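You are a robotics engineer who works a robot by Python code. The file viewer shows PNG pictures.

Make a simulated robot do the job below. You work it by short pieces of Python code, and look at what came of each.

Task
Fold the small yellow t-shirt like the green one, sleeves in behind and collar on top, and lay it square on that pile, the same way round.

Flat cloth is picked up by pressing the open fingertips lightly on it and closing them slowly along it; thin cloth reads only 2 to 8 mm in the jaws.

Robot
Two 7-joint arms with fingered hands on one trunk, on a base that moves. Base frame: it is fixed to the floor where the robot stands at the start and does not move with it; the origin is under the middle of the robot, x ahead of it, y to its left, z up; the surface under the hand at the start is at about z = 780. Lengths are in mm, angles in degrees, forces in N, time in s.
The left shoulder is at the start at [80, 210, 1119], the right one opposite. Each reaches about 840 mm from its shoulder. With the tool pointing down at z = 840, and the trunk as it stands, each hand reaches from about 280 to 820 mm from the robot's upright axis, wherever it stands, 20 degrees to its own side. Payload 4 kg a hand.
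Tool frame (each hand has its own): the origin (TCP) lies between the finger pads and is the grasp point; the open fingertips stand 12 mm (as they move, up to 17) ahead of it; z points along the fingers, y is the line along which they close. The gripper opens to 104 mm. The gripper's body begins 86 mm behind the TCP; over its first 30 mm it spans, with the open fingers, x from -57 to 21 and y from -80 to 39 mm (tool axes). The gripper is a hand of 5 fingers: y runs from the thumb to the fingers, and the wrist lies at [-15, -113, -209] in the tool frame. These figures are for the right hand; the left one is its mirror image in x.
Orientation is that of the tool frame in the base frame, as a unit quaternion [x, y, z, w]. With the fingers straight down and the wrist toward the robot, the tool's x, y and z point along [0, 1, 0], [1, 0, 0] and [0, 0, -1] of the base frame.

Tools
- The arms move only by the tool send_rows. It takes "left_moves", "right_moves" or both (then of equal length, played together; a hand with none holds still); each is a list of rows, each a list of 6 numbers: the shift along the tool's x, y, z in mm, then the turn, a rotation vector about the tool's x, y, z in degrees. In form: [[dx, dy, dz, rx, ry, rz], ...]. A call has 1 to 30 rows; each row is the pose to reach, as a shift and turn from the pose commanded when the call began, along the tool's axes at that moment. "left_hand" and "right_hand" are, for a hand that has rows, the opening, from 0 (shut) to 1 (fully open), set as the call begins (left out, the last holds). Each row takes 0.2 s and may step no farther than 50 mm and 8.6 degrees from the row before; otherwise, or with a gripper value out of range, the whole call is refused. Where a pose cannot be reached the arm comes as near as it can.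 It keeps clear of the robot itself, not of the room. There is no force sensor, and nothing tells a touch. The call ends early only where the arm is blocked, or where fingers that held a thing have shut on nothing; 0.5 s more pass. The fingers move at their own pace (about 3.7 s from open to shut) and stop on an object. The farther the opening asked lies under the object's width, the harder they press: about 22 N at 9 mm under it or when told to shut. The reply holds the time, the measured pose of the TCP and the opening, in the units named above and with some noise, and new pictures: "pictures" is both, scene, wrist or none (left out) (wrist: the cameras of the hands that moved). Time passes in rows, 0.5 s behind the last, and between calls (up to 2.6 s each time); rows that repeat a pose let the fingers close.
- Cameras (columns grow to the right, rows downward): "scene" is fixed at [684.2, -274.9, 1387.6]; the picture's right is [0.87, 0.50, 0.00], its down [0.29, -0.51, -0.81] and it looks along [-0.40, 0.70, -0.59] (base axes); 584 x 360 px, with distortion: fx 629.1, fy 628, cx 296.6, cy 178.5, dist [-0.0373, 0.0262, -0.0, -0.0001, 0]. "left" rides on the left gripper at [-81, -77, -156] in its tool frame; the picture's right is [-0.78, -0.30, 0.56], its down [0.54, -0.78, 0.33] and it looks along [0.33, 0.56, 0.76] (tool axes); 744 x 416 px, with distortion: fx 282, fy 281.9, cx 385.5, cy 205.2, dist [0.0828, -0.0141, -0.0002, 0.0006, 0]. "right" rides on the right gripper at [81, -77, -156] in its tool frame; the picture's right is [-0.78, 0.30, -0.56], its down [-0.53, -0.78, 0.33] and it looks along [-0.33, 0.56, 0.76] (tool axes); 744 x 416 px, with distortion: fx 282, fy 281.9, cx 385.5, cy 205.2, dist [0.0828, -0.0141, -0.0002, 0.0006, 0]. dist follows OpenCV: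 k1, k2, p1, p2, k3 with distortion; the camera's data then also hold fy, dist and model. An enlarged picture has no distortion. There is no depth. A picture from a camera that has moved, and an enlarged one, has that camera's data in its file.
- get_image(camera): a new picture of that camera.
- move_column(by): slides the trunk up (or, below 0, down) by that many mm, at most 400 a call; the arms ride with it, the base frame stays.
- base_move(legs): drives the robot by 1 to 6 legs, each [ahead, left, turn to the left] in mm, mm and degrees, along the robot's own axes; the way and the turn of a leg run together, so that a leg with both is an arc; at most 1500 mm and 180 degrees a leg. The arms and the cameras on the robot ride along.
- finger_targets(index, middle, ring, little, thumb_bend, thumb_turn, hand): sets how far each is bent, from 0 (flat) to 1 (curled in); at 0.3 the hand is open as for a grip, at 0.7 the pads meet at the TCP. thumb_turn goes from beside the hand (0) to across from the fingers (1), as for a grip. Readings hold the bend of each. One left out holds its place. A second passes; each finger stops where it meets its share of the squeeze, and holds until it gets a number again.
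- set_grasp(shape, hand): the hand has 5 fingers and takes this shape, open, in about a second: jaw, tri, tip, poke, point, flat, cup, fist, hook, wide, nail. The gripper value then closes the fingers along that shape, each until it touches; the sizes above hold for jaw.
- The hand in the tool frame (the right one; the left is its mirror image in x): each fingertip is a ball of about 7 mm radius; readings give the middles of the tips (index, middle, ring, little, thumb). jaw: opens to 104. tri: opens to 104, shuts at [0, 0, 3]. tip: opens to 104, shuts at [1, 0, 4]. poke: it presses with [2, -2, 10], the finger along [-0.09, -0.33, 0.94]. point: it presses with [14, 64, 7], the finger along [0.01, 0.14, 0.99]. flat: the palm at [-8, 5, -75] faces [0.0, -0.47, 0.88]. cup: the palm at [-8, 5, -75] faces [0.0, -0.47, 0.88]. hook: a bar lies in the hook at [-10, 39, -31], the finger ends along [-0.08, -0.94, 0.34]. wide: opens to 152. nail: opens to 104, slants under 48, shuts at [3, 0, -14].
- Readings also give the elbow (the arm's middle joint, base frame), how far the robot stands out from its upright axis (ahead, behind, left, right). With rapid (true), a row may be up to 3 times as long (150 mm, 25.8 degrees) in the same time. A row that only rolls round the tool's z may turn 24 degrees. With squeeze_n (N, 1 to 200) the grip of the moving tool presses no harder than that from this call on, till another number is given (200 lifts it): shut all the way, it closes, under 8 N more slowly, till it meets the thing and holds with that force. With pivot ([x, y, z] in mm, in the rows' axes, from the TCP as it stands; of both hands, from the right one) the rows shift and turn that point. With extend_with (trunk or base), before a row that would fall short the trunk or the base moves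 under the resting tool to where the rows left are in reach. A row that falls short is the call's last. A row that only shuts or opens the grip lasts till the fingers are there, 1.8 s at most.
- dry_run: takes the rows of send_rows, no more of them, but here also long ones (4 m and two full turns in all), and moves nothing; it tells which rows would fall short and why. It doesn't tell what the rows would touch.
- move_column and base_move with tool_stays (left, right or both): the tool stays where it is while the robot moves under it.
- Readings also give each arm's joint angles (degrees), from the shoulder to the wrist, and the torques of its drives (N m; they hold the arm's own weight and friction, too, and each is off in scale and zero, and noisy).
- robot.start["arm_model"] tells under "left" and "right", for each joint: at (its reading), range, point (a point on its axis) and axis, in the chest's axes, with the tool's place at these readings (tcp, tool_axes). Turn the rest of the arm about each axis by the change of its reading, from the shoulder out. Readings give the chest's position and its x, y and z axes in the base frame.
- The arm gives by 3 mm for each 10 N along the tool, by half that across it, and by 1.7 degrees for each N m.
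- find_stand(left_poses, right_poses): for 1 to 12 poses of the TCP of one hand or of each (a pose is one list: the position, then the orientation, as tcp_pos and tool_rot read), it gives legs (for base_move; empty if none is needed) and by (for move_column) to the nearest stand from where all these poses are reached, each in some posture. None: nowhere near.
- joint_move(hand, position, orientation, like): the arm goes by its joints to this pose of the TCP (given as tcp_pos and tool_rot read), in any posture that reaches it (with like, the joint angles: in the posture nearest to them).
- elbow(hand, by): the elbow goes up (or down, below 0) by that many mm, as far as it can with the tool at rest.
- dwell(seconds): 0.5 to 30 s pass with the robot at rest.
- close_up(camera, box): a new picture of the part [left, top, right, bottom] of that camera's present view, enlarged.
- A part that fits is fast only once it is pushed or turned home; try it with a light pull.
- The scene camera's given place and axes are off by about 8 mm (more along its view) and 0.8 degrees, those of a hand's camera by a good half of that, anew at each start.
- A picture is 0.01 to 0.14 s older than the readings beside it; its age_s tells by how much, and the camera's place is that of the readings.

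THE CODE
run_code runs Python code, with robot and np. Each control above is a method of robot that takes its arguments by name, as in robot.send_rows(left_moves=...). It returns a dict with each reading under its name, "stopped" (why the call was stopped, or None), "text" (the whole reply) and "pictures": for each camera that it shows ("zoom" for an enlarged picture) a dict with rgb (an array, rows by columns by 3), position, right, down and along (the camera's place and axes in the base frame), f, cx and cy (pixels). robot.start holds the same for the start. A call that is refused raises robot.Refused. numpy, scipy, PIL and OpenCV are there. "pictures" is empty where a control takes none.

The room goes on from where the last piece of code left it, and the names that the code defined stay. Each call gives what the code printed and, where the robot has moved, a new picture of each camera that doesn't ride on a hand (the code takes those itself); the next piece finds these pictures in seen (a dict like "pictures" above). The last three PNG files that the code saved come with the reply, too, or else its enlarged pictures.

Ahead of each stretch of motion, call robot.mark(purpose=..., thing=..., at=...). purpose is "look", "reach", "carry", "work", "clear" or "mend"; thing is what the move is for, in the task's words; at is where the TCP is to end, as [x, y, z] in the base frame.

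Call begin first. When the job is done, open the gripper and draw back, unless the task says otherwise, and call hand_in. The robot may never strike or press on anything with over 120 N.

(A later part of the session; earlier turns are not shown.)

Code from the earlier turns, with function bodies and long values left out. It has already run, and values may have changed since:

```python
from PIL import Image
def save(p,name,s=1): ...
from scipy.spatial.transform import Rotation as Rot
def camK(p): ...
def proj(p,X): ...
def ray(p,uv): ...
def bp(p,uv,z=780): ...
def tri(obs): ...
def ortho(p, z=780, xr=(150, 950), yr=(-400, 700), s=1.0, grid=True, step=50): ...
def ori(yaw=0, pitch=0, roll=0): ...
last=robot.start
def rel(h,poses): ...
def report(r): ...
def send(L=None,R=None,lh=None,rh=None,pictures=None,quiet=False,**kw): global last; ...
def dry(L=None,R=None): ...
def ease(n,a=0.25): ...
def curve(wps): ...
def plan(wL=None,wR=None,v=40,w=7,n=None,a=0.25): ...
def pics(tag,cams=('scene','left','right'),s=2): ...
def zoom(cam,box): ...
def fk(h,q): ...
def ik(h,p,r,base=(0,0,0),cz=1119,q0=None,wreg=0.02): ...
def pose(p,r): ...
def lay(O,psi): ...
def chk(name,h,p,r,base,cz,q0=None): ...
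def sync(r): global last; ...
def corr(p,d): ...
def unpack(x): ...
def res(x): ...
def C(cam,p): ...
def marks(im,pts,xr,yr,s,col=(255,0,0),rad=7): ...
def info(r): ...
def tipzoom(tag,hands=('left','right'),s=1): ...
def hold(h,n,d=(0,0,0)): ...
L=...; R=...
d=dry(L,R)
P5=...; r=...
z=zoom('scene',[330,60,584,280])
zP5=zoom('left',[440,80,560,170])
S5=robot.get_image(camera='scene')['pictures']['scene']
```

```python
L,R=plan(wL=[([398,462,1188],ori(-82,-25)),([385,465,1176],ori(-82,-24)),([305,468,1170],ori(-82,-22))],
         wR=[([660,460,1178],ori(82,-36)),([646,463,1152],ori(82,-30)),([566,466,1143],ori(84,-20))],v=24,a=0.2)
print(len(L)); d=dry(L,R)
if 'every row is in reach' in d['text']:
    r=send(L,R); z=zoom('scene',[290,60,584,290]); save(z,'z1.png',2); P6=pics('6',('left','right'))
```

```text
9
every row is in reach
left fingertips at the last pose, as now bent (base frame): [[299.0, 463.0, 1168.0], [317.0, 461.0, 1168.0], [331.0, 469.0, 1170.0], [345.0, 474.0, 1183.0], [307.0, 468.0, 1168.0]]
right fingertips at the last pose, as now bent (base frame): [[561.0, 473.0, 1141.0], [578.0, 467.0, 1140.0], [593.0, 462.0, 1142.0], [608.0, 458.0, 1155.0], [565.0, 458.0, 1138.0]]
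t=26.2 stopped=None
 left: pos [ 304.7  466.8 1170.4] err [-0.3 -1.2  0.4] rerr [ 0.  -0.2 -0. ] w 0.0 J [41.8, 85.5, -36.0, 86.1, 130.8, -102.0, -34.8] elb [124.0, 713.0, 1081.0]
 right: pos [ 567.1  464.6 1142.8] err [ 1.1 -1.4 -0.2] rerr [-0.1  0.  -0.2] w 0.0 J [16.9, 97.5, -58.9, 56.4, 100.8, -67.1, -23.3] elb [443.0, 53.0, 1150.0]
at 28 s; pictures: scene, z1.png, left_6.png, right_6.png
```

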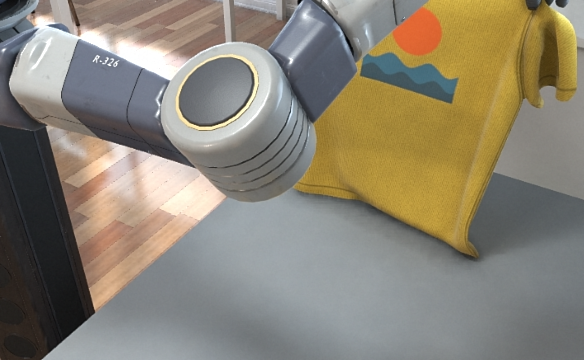

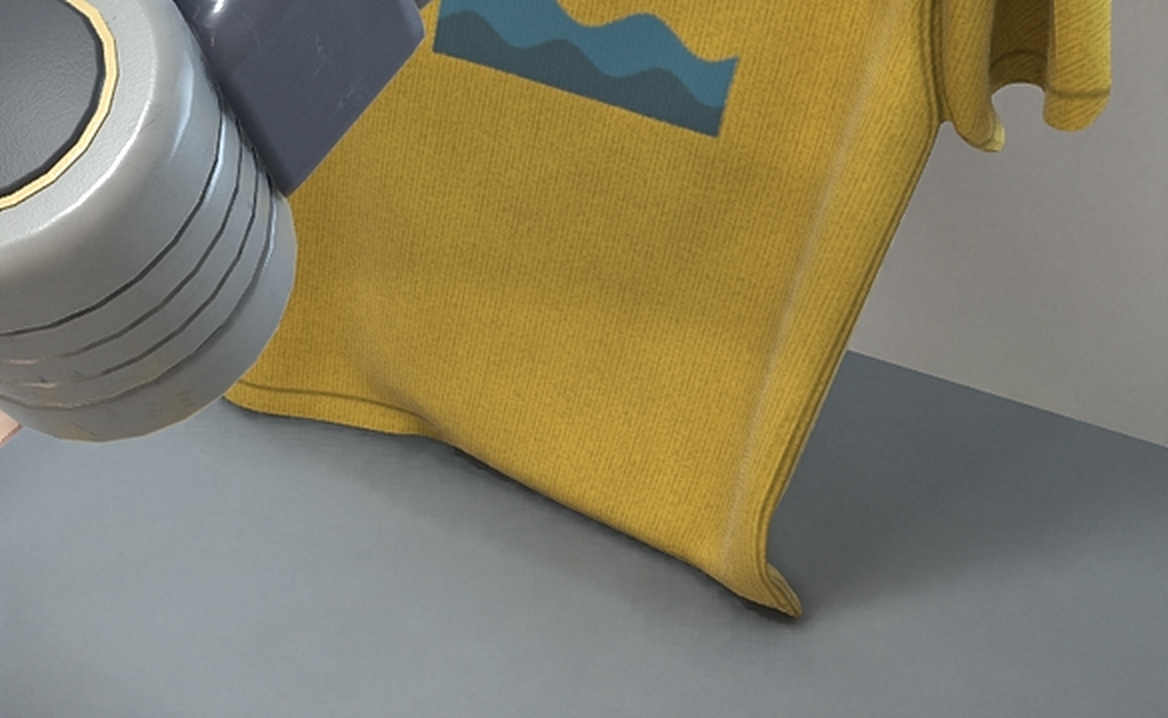

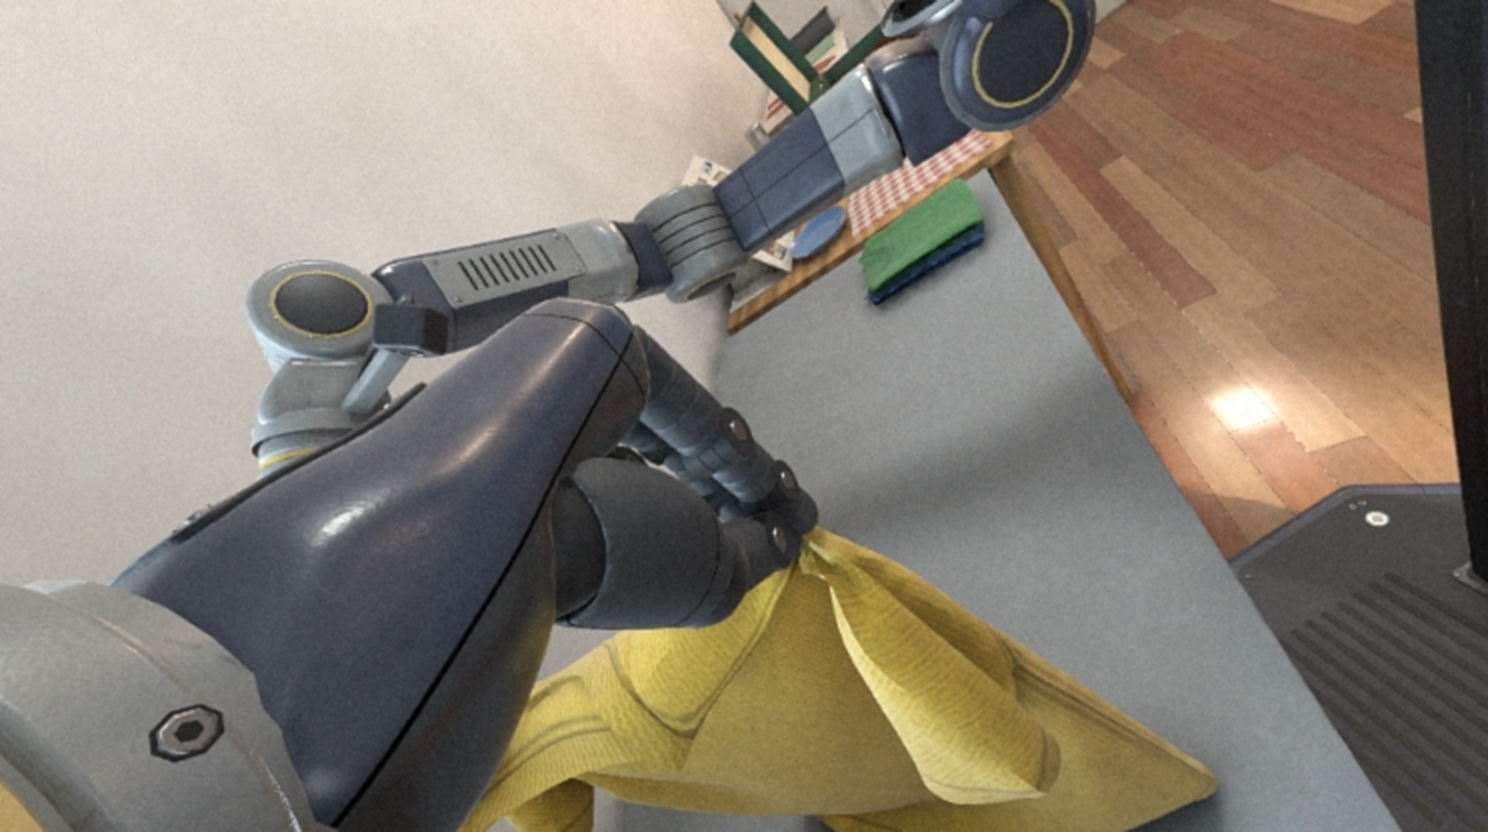

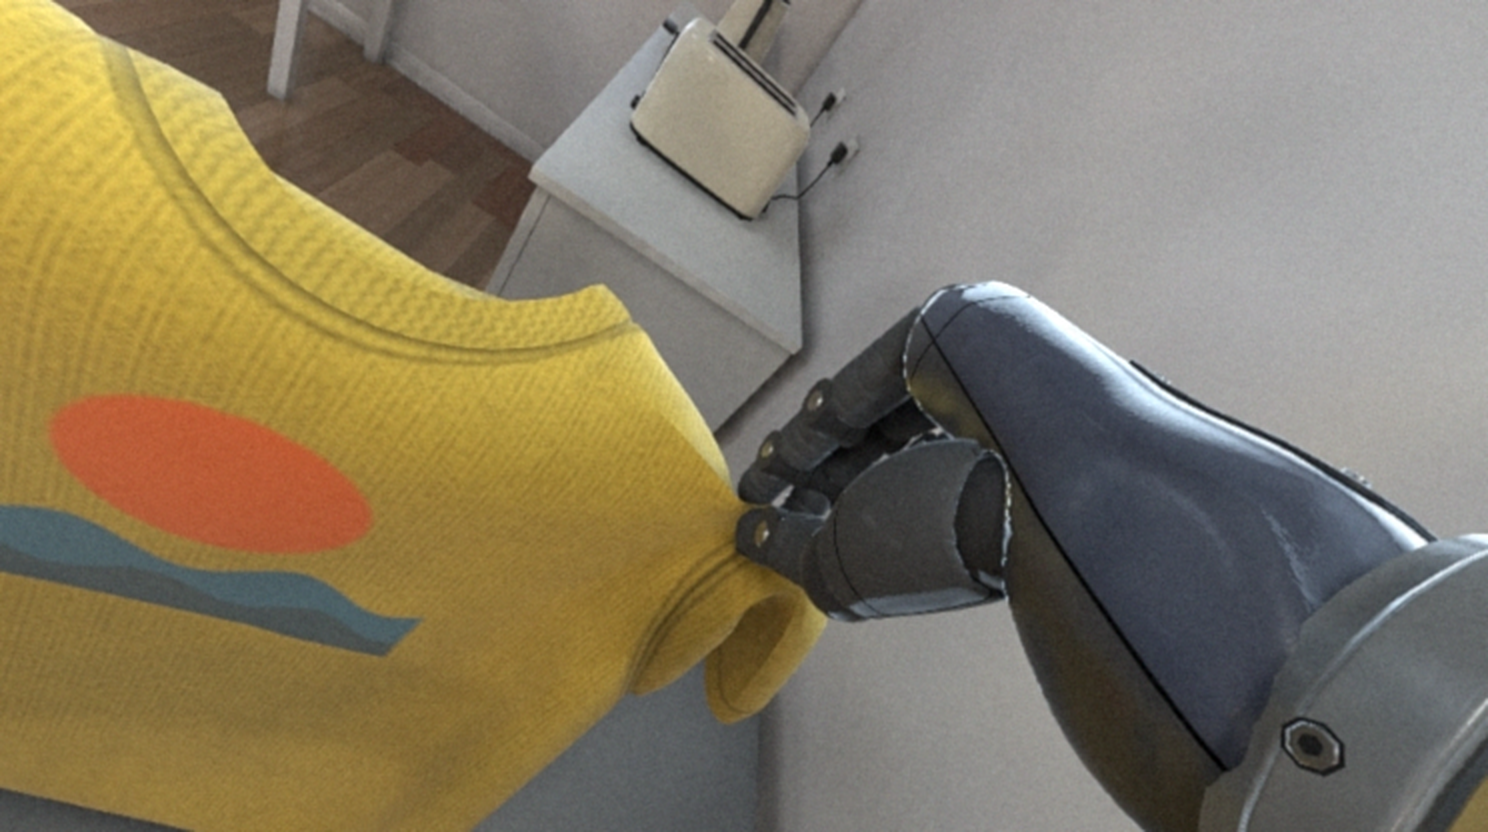

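```python
L,R=plan(wL=[([318,415,1146],ori(-82,-20)),([335,320,1075],ori(-82,-10)),([350,165,925],ori(-80,5))],
         wR=[([580,422,1138],ori(85,-22)),([597,335,1075],ori(87,-25)),([612,187,925],ori(88,-28))],v=34,a=0.2)
print(len(L)); d=dry(L,R)
if 'every row is in reach' in d['text']:
    r=send(L,R); z=zoom('scene',[150,100,584,360]); save(z,'z1.png',2); P7=pics('7',('left','right'))
```

```text
14
every row is in reach
left fingertips at the last pose, as now bent (base frame): [[343.0, 161.0, 922.0], [362.0, 161.0, 920.0], [376.0, 168.0, 925.0], [391.0, 168.0, 937.0], [352.0, 167.0, 924.0]]
right fingertips at the last pose, as now bent (base frame): [[606.0, 194.0, 923.0], [623.0, 189.0, 922.0], [639.0, 186.0, 924.0], [654.0, 181.0, 936.0], [611.0, 180.0, 918.0]]
t=32.7 stopped=None
 left: pos [349.3 163.  925.7] err [-0.7 -2.   0.7] rerr [-0.1  0.  -0.4] w 0.0 J [-4.1, 85.2, -80.1, 90.3, 89.2, -68.0, -7.7] elb [277.0, 548.0, 1092.0]
 right: pos [612.5 186.3 924.6] err [ 0.5 -0.7 -0.4] rerr [ 0.2  0.1 -0.1] w 0.0 J [54.8, 60.9, -54.4, 66.0, 108.4, -80.5, -68.2] elb [347.0, -107.0, 964.0]
at 33 s; pictures: scene, z1.png, left_7.png, right_7.png
```

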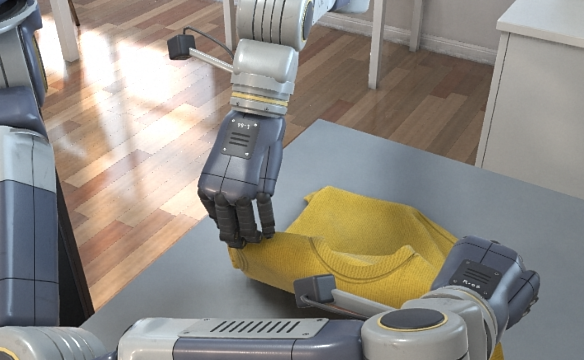

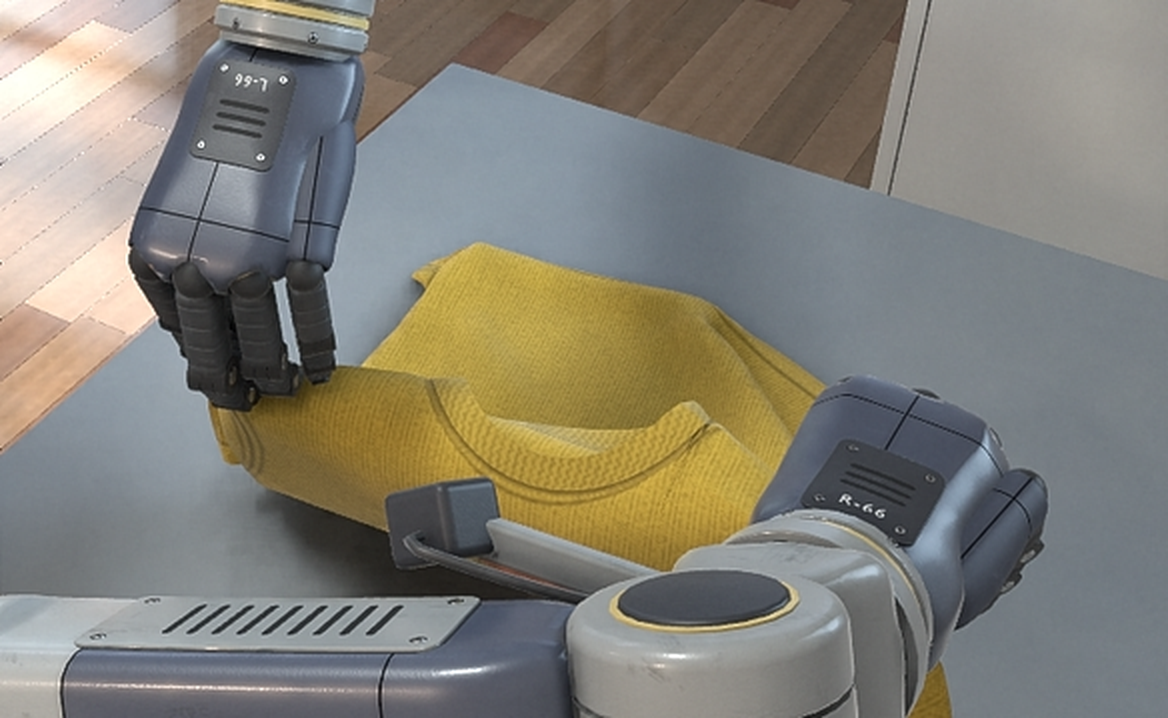

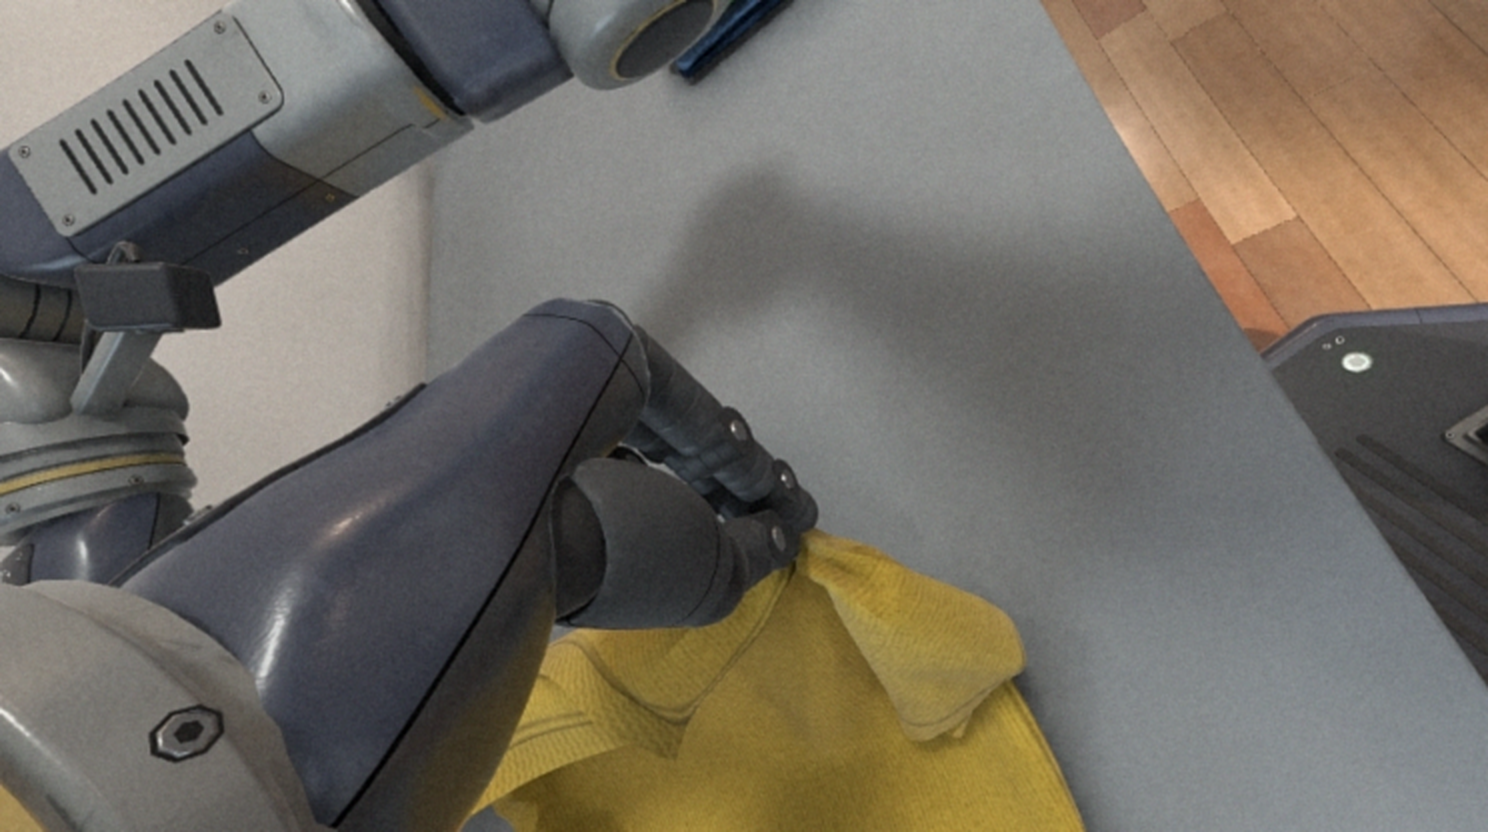

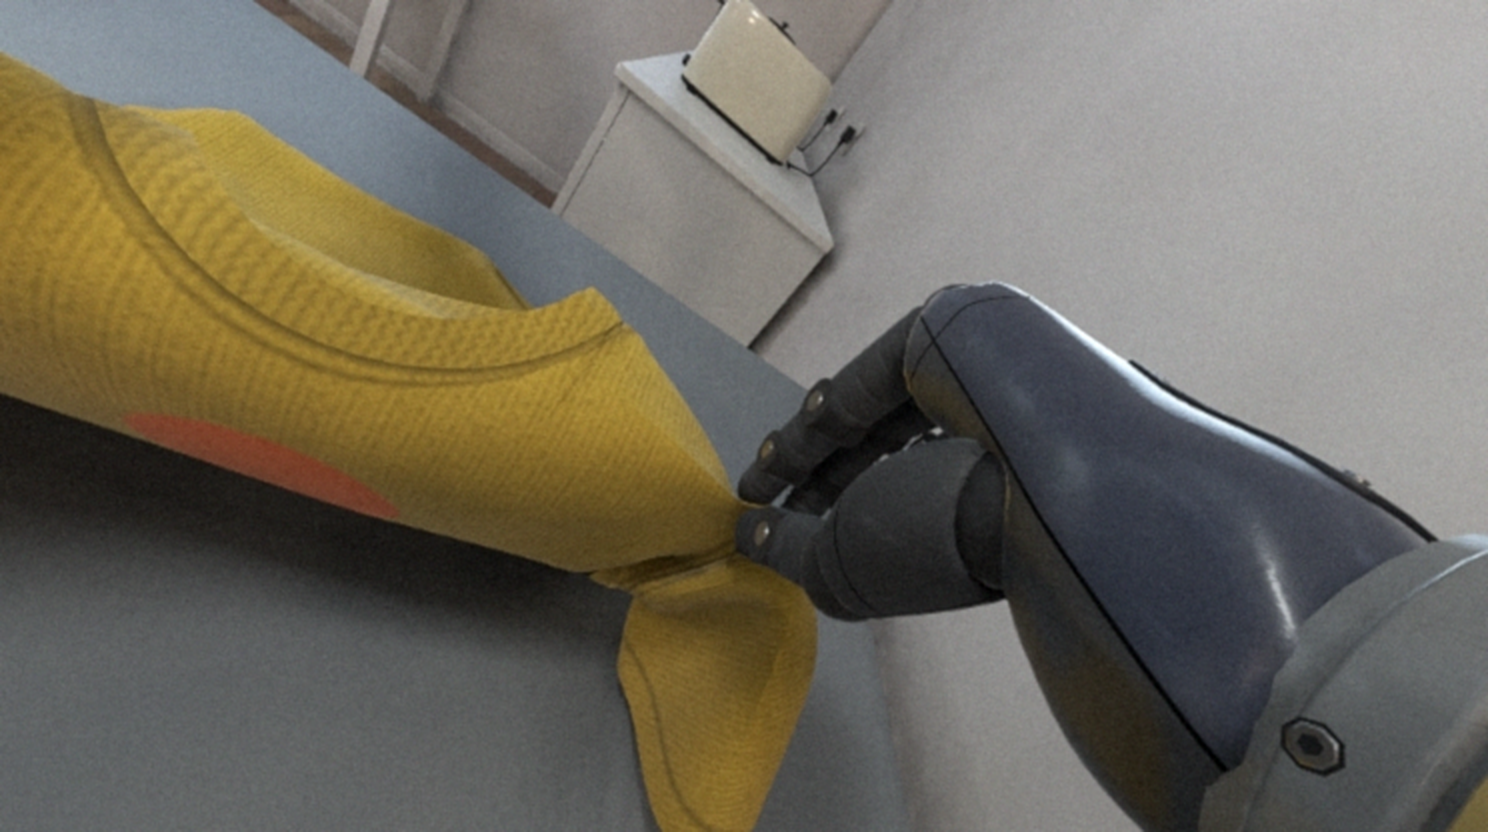

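```python
L,R=plan(wL=[([358,80,880],ori(-62,8)),([368,-20,838],ori(-55,12))],
         wR=[([620,102,880],ori(76,-26)),([630,2,838],ori(72,-24))],v=28,a=0.25)
print(len(L)); d=dry(L,R)
if 'every row is in reach' in d['text']:
    r=send(L,R); z=zoom('scene',[150,130,584,360]); save(z,'z1.png',2); P8=pics('8',('left','right'))
```

```text
9
every row is in reach
left fingertips at the last pose, as now bent (base frame): [[362.0, -25.0, 834.0], [380.0, -19.0, 832.0], [389.0, -5.0, 838.0], [404.0, -1.0, 850.0], [368.0, -17.0, 837.0]]
right fingertips at the last pose, as now bent (base frame): [[627.0, 10.0, 835.0], [642.0, 1.0, 835.0], [656.0, -7.0, 837.0], [669.0, -15.0, 849.0], [627.0, -4.0, 832.0]]
t=35.3 stopped=None
 left: pos [366.3 -21.2 838.4] err [-1.7 -1.2  0.4] rerr [0.3 0.2 0. ] w 0.0 J [-45.5, 83.5, -89.0, 49.1, 75.5, -63.2, 21.5] elb [275.0, 337.0, 1085.0]
 right: pos [629.6   1.2 837.6] err [-0.4 -0.8 -0.4] rerr [0.2 0.  0.1] w 0.0 J [71.2, 57.0, -54.6, 54.5, 103.7, -84.4, -81.8] elb [287.0, -149.0, 946.0]
at 35 s; pictures: scene, z1.png, left_8.png, right_8.png
```

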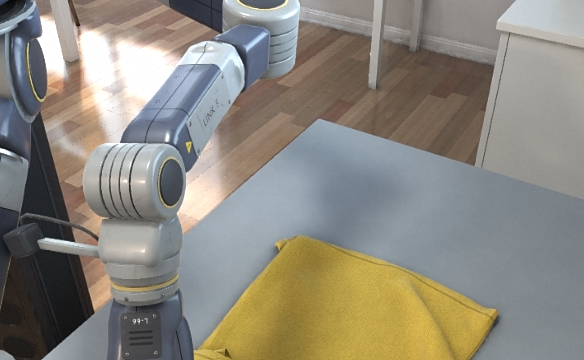

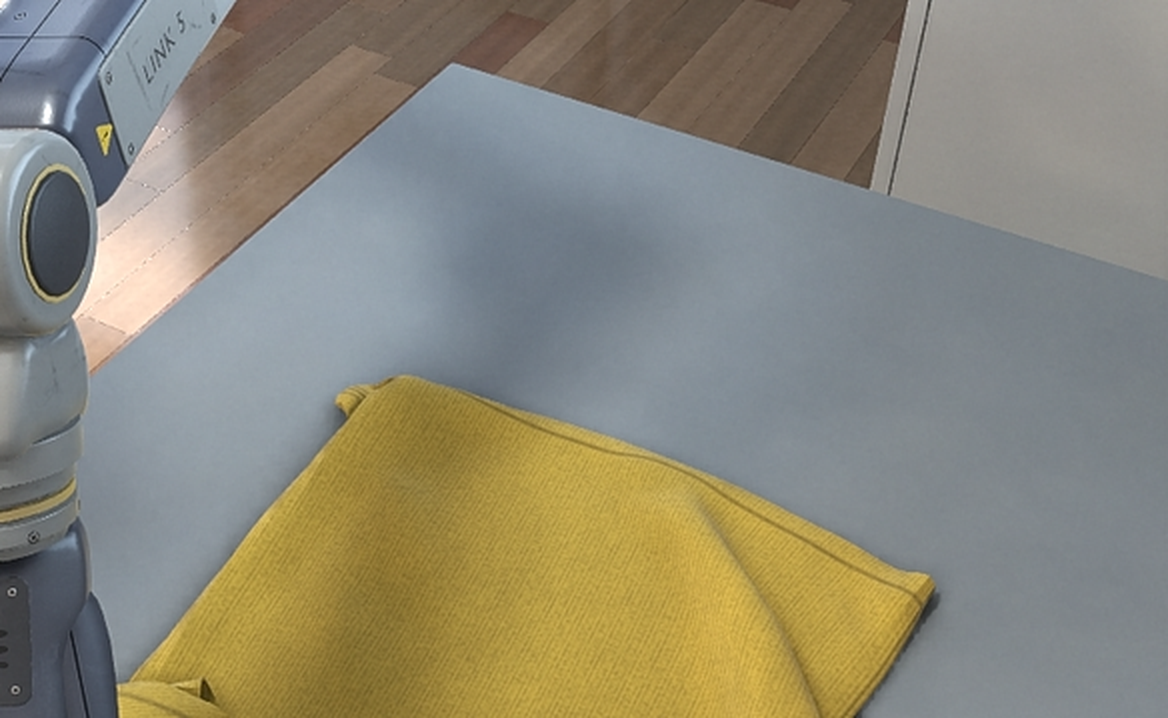

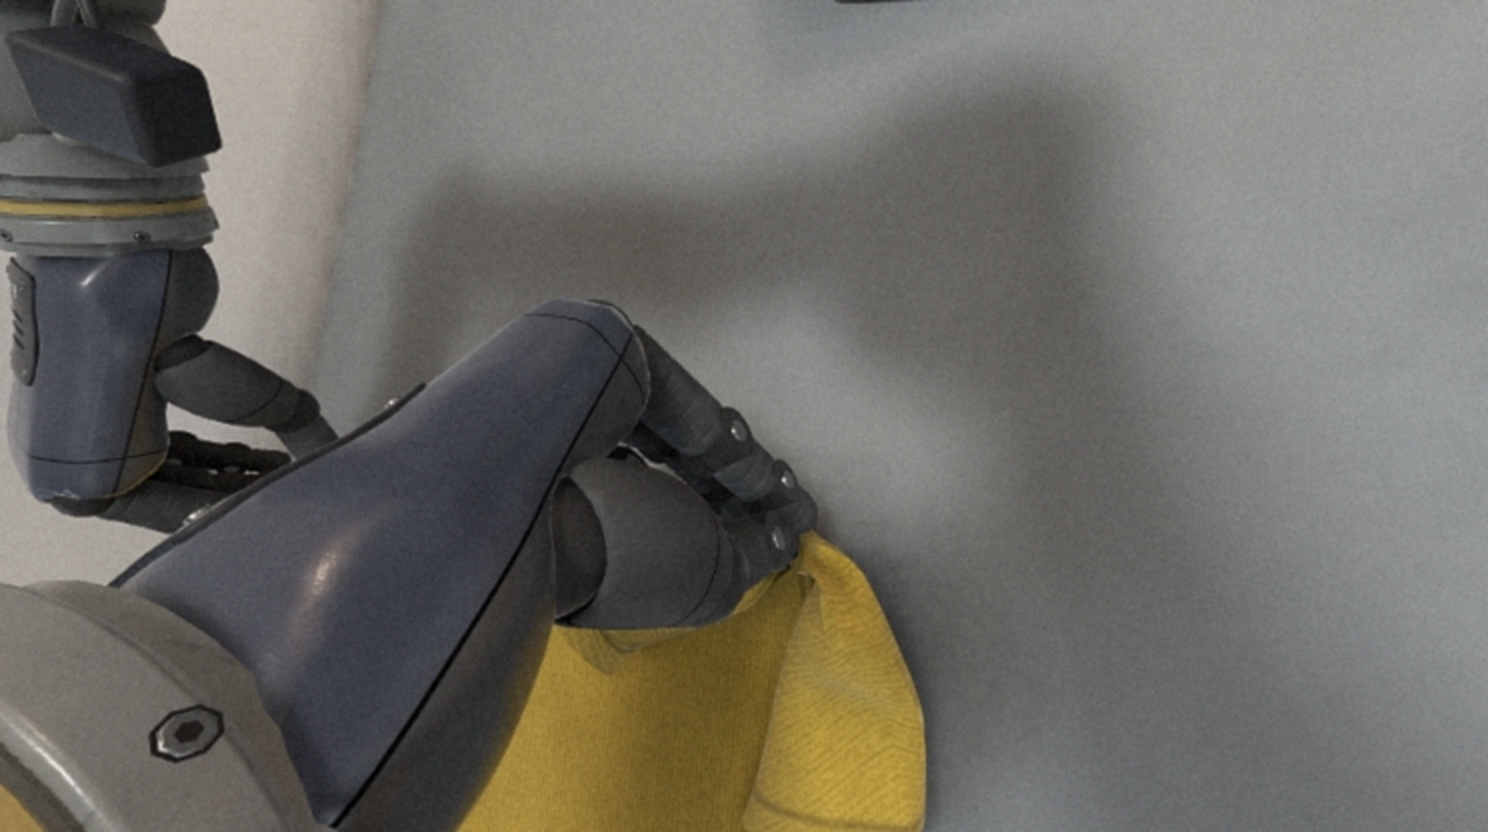

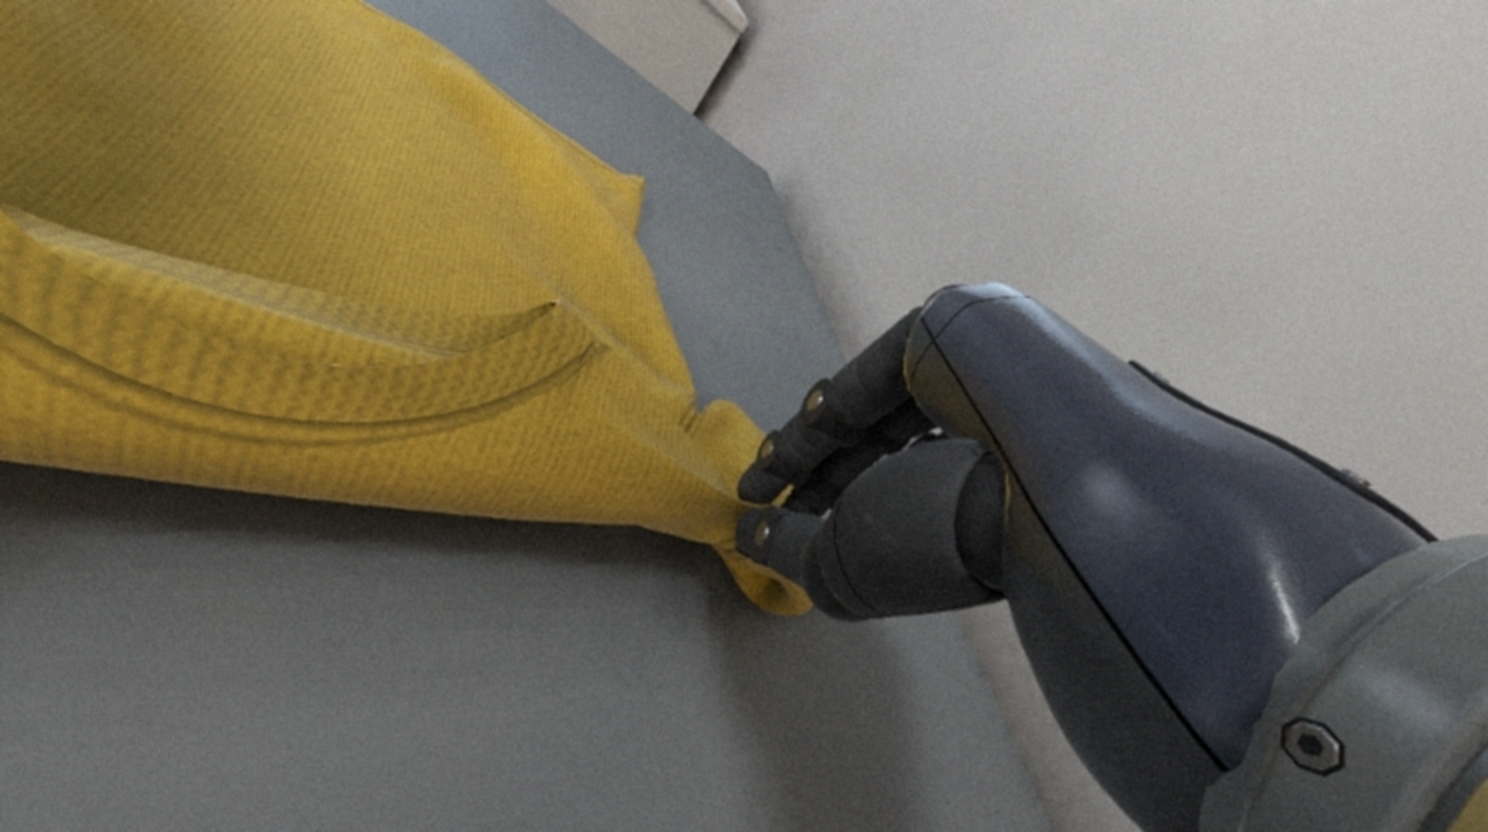

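```python
L,R=plan(wL=[([371,-55,822],ori(-58,14)),([374,-80,803],ori(-62,14))],
         wR=[([634,-35,822],ori(72,-20)),([638,-60,803],ori(72,-16))],v=20,a=0.25)
print(len(L)); d=dry(L,R)
if 'every row is in reach' in d['text']:
    r=send(L,R); z=zoom('scene',[150,130,584,360]); save(z,'z1.png',2); P9=pics('9',('left','right'))
```

```text
5
every row is in reach
left fingertips at the last pose, as now bent (base frame): [[368.0, -84.0, 799.0], [386.0, -80.0, 796.0], [397.0, -69.0, 802.0], [413.0, -66.0, 815.0], [374.0, -77.0, 802.0]]
right fingertips at the last pose, as now bent (base frame): [[635.0, -52.0, 799.0], [650.0, -61.0, 799.0], [664.0, -69.0, 802.0], [678.0, -75.0, 815.0], [635.0, -67.0, 797.0]]
t=37.4 stopped=None
 left: pos [373.  -81.8 803.7] err [-1.  -1.8  0.7] rerr [-0.2  0.  -0.1] w 0.0 J [-66.8, 81.0, -81.8, 12.0, 81.9, -59.6, -4.4] elb [215.0, 244.0, 1069.0]
 right: pos [637.6 -61.2 802.2] err [-0.4 -1.2 -0.8] rerr [0.1 0.3 0.1] w 0.0 J [68.5, 62.3, -55.1, 40.0, 99.5, -87.6, -90.2] elb [306.0, -153.0, 970.0]
at 38 s; pictures: scene, z1.png, left_9.png, right_9.png
```

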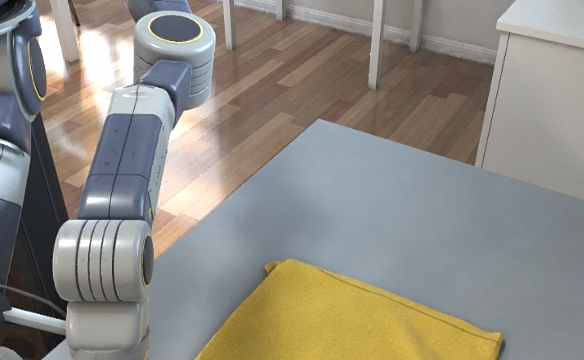

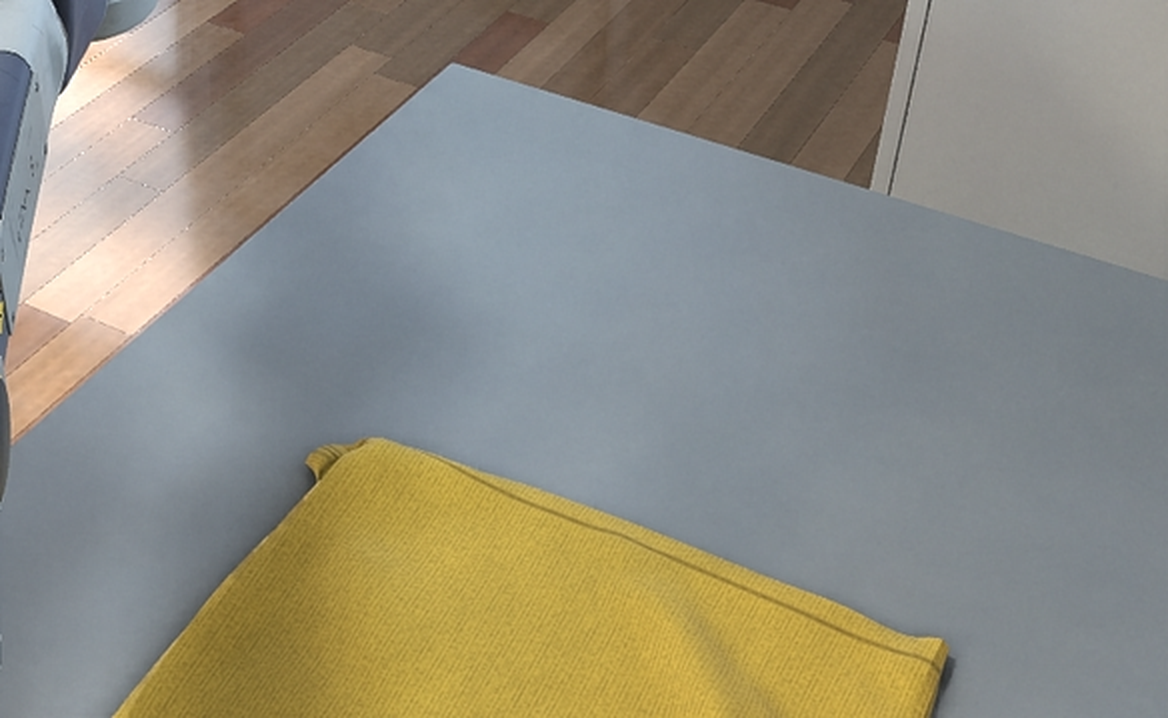

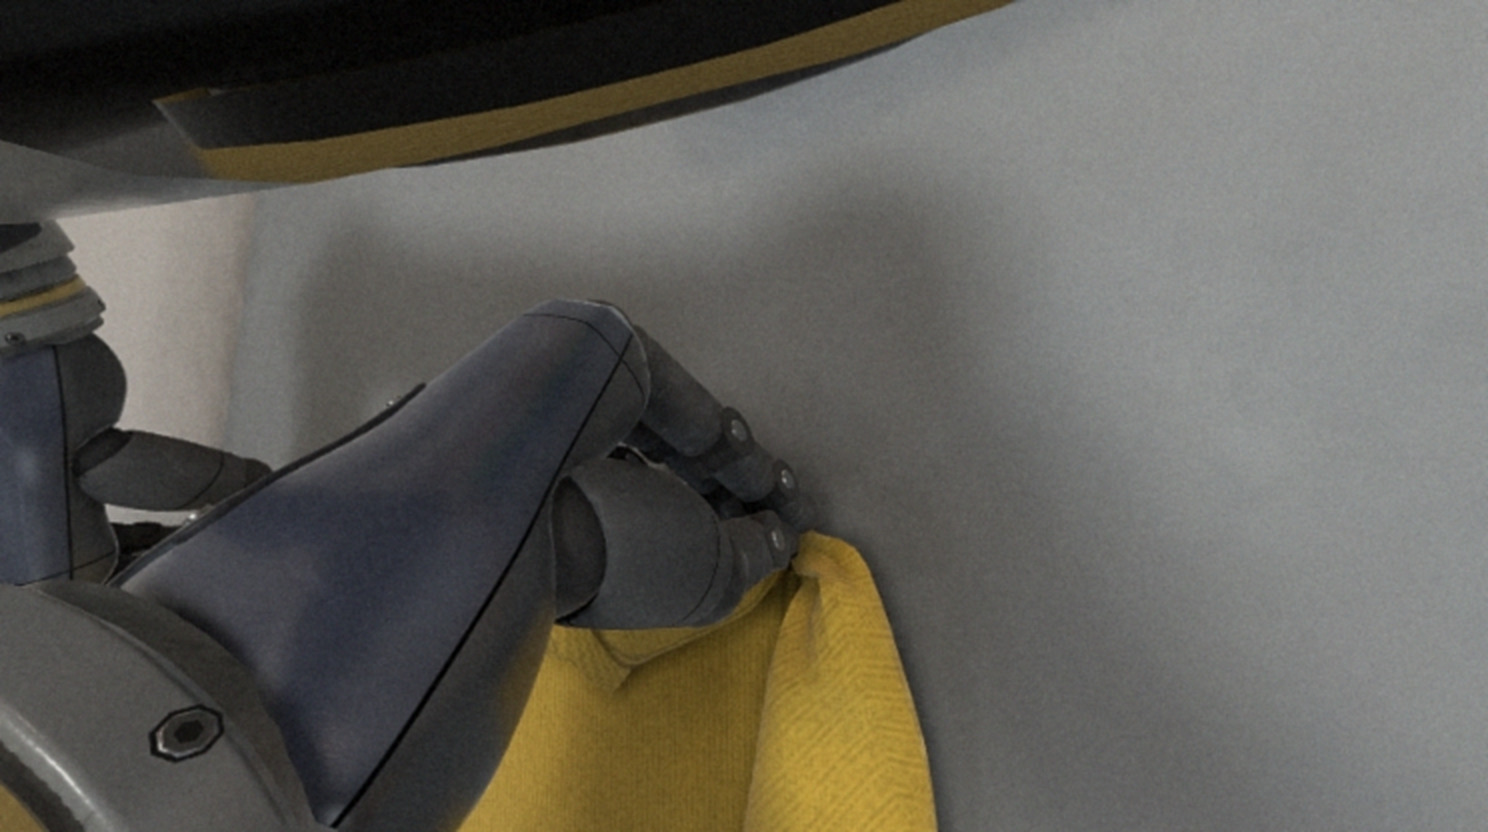

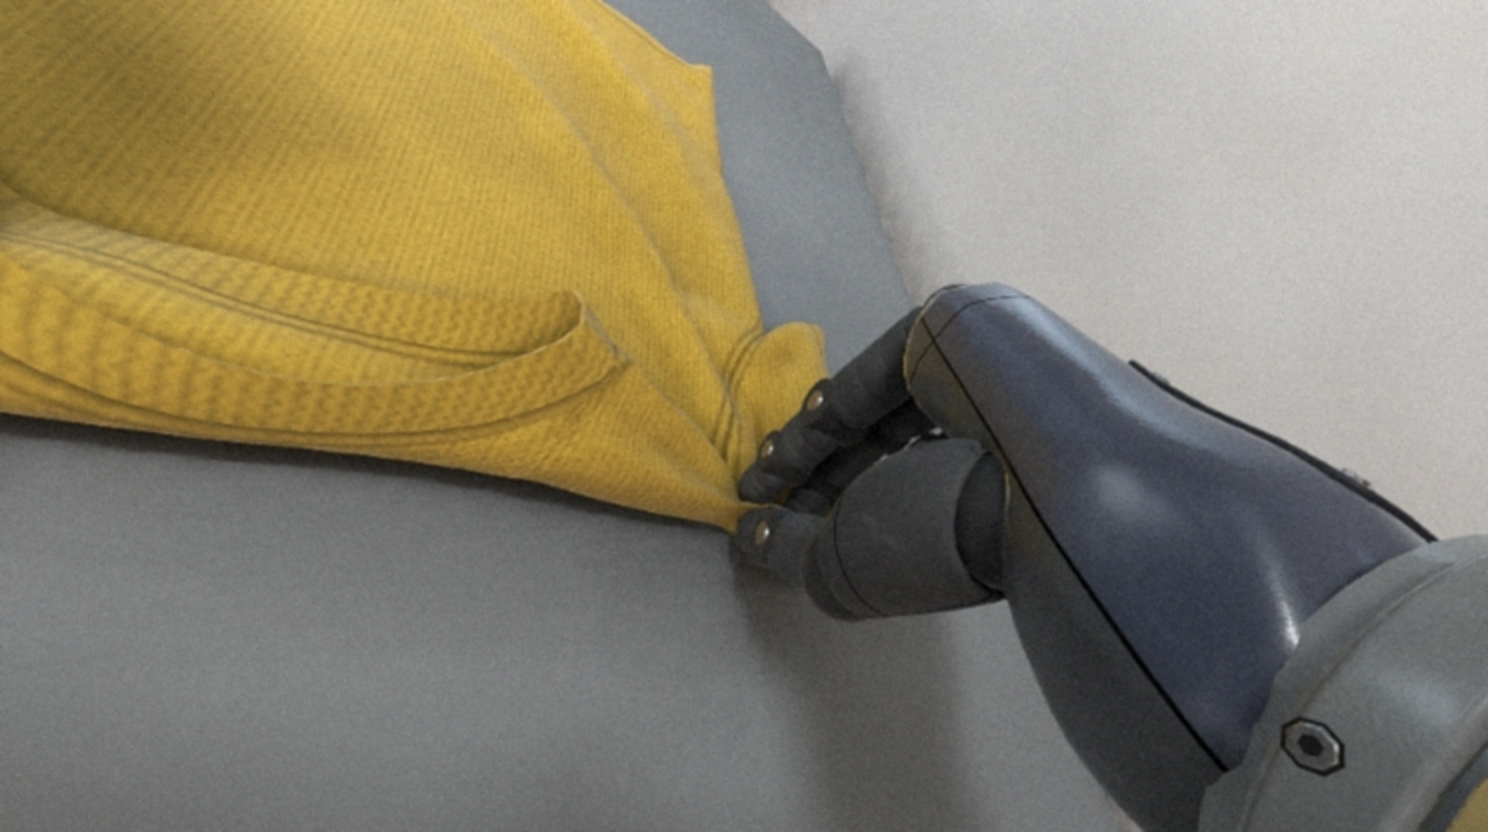

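```python
robot.mark(purpose='clear',thing='yellow t-shirt',at=[638,-60,810])
L,R=plan(wL=[([374,-78,806],ori(-62,10))],wR=[([638,-60,806],ori(72,-12))],n=6)
r=send(L,R,lh=0.4,rh=0.4); P9=pics('9',('left','right'))
```

```text
t=38.9 stopped=None
 left: pos [373.  -79.5 806.3] err [-1.  -1.5  0.3] rerr [ 0.1  0.1 -0.1] w 42.8 J [-59.8, 79.9, -83.9, 25.2, 78.8, -56.5, 2.8] elb [238.0, 273.0, 1065.0]
 right: pos [638.6 -60.2 805.4] err [ 0.6 -0.2 -0.6] rerr [0.3 0.3 0.1] w 41.8 J [68.7, 63.8, -58.2, 42.4, 98.8, -86.3, -87.1] elb [308.0, -157.0, 978.0]
at 39 s; pictures: scene, left_9.png, right_9.png
```

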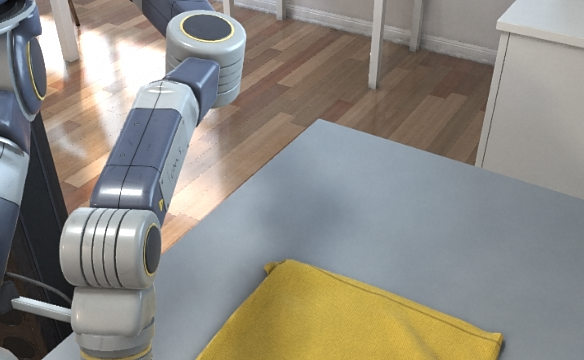

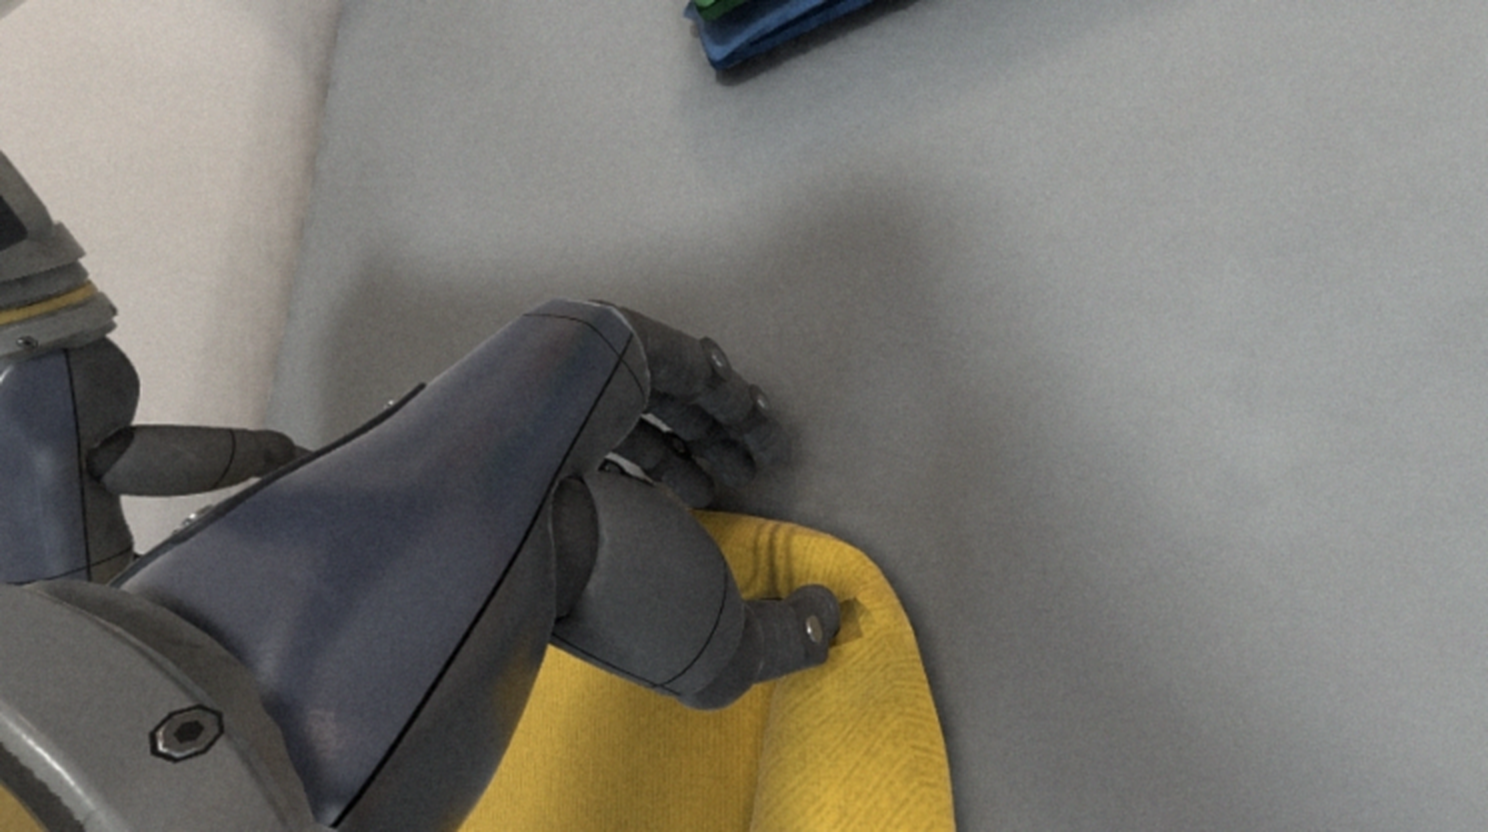

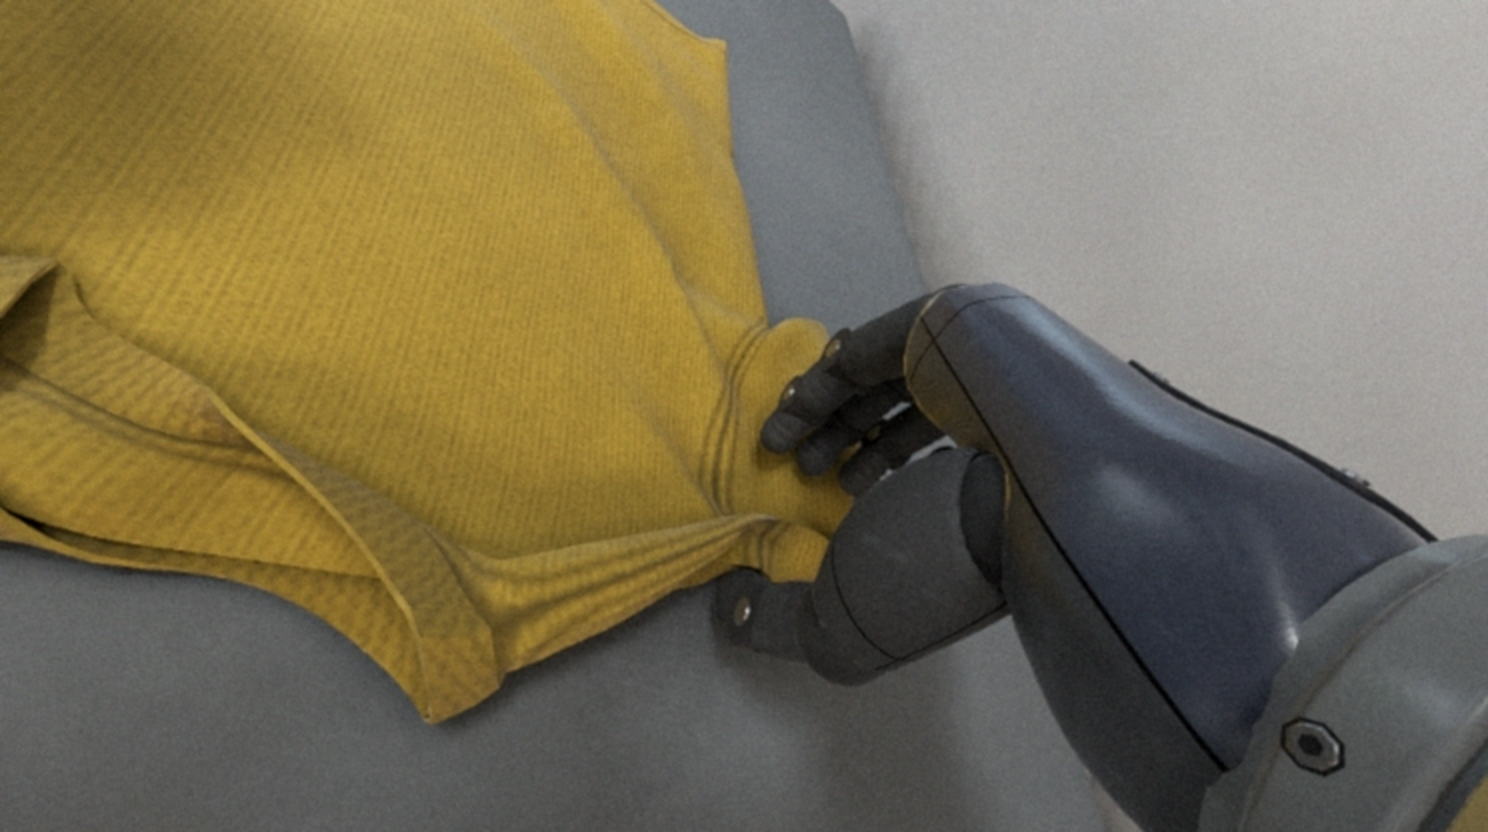

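```python
z=zoom('left',[260,230,520,416]); save(z,'z1.png',2)
xr,yr=(230,750),(-180,200)
a=ortho(C('left',P9['left']),792,xr,yr,2); b=ortho(C('right',P9['right']),788,xr,yr,2)
def tips(h): return np.array(last[h+'_tcp_pos'])+Rot.from_quat(last[h+'_tool_rot']).apply(np.array(last[h+'_fingertips']))
print(tips('left'),tips('right'))
for im in (a,b): marks(im,np.r_[tips('left'),tips('right')],xr,yr,2)
Image.fromarray(np.hstack([a,b])).save('o3.png')
```

```text
[[ 381.26550813 -106.26500701  797.19748523]
 [ 394.66806137  -97.1692455   797.49529218]
 [ 410.85911996  -90.77272942  799.66881554]
 [ 425.21714604  -86.65530773  812.81392588]
 [ 360.30963452  -53.58483933  808.63432457]] [[641.70054745 -31.45672172 807.95157977]
 [658.25835477 -36.12743104 806.74183132]
 [674.51493573 -43.4875236  811.19745844]
 [687.52311817 -48.05069967 822.68765486]
 [630.26505973 -86.44688152 795.99574666]]
at 39 s; pictures: z1.png, o3.png
```

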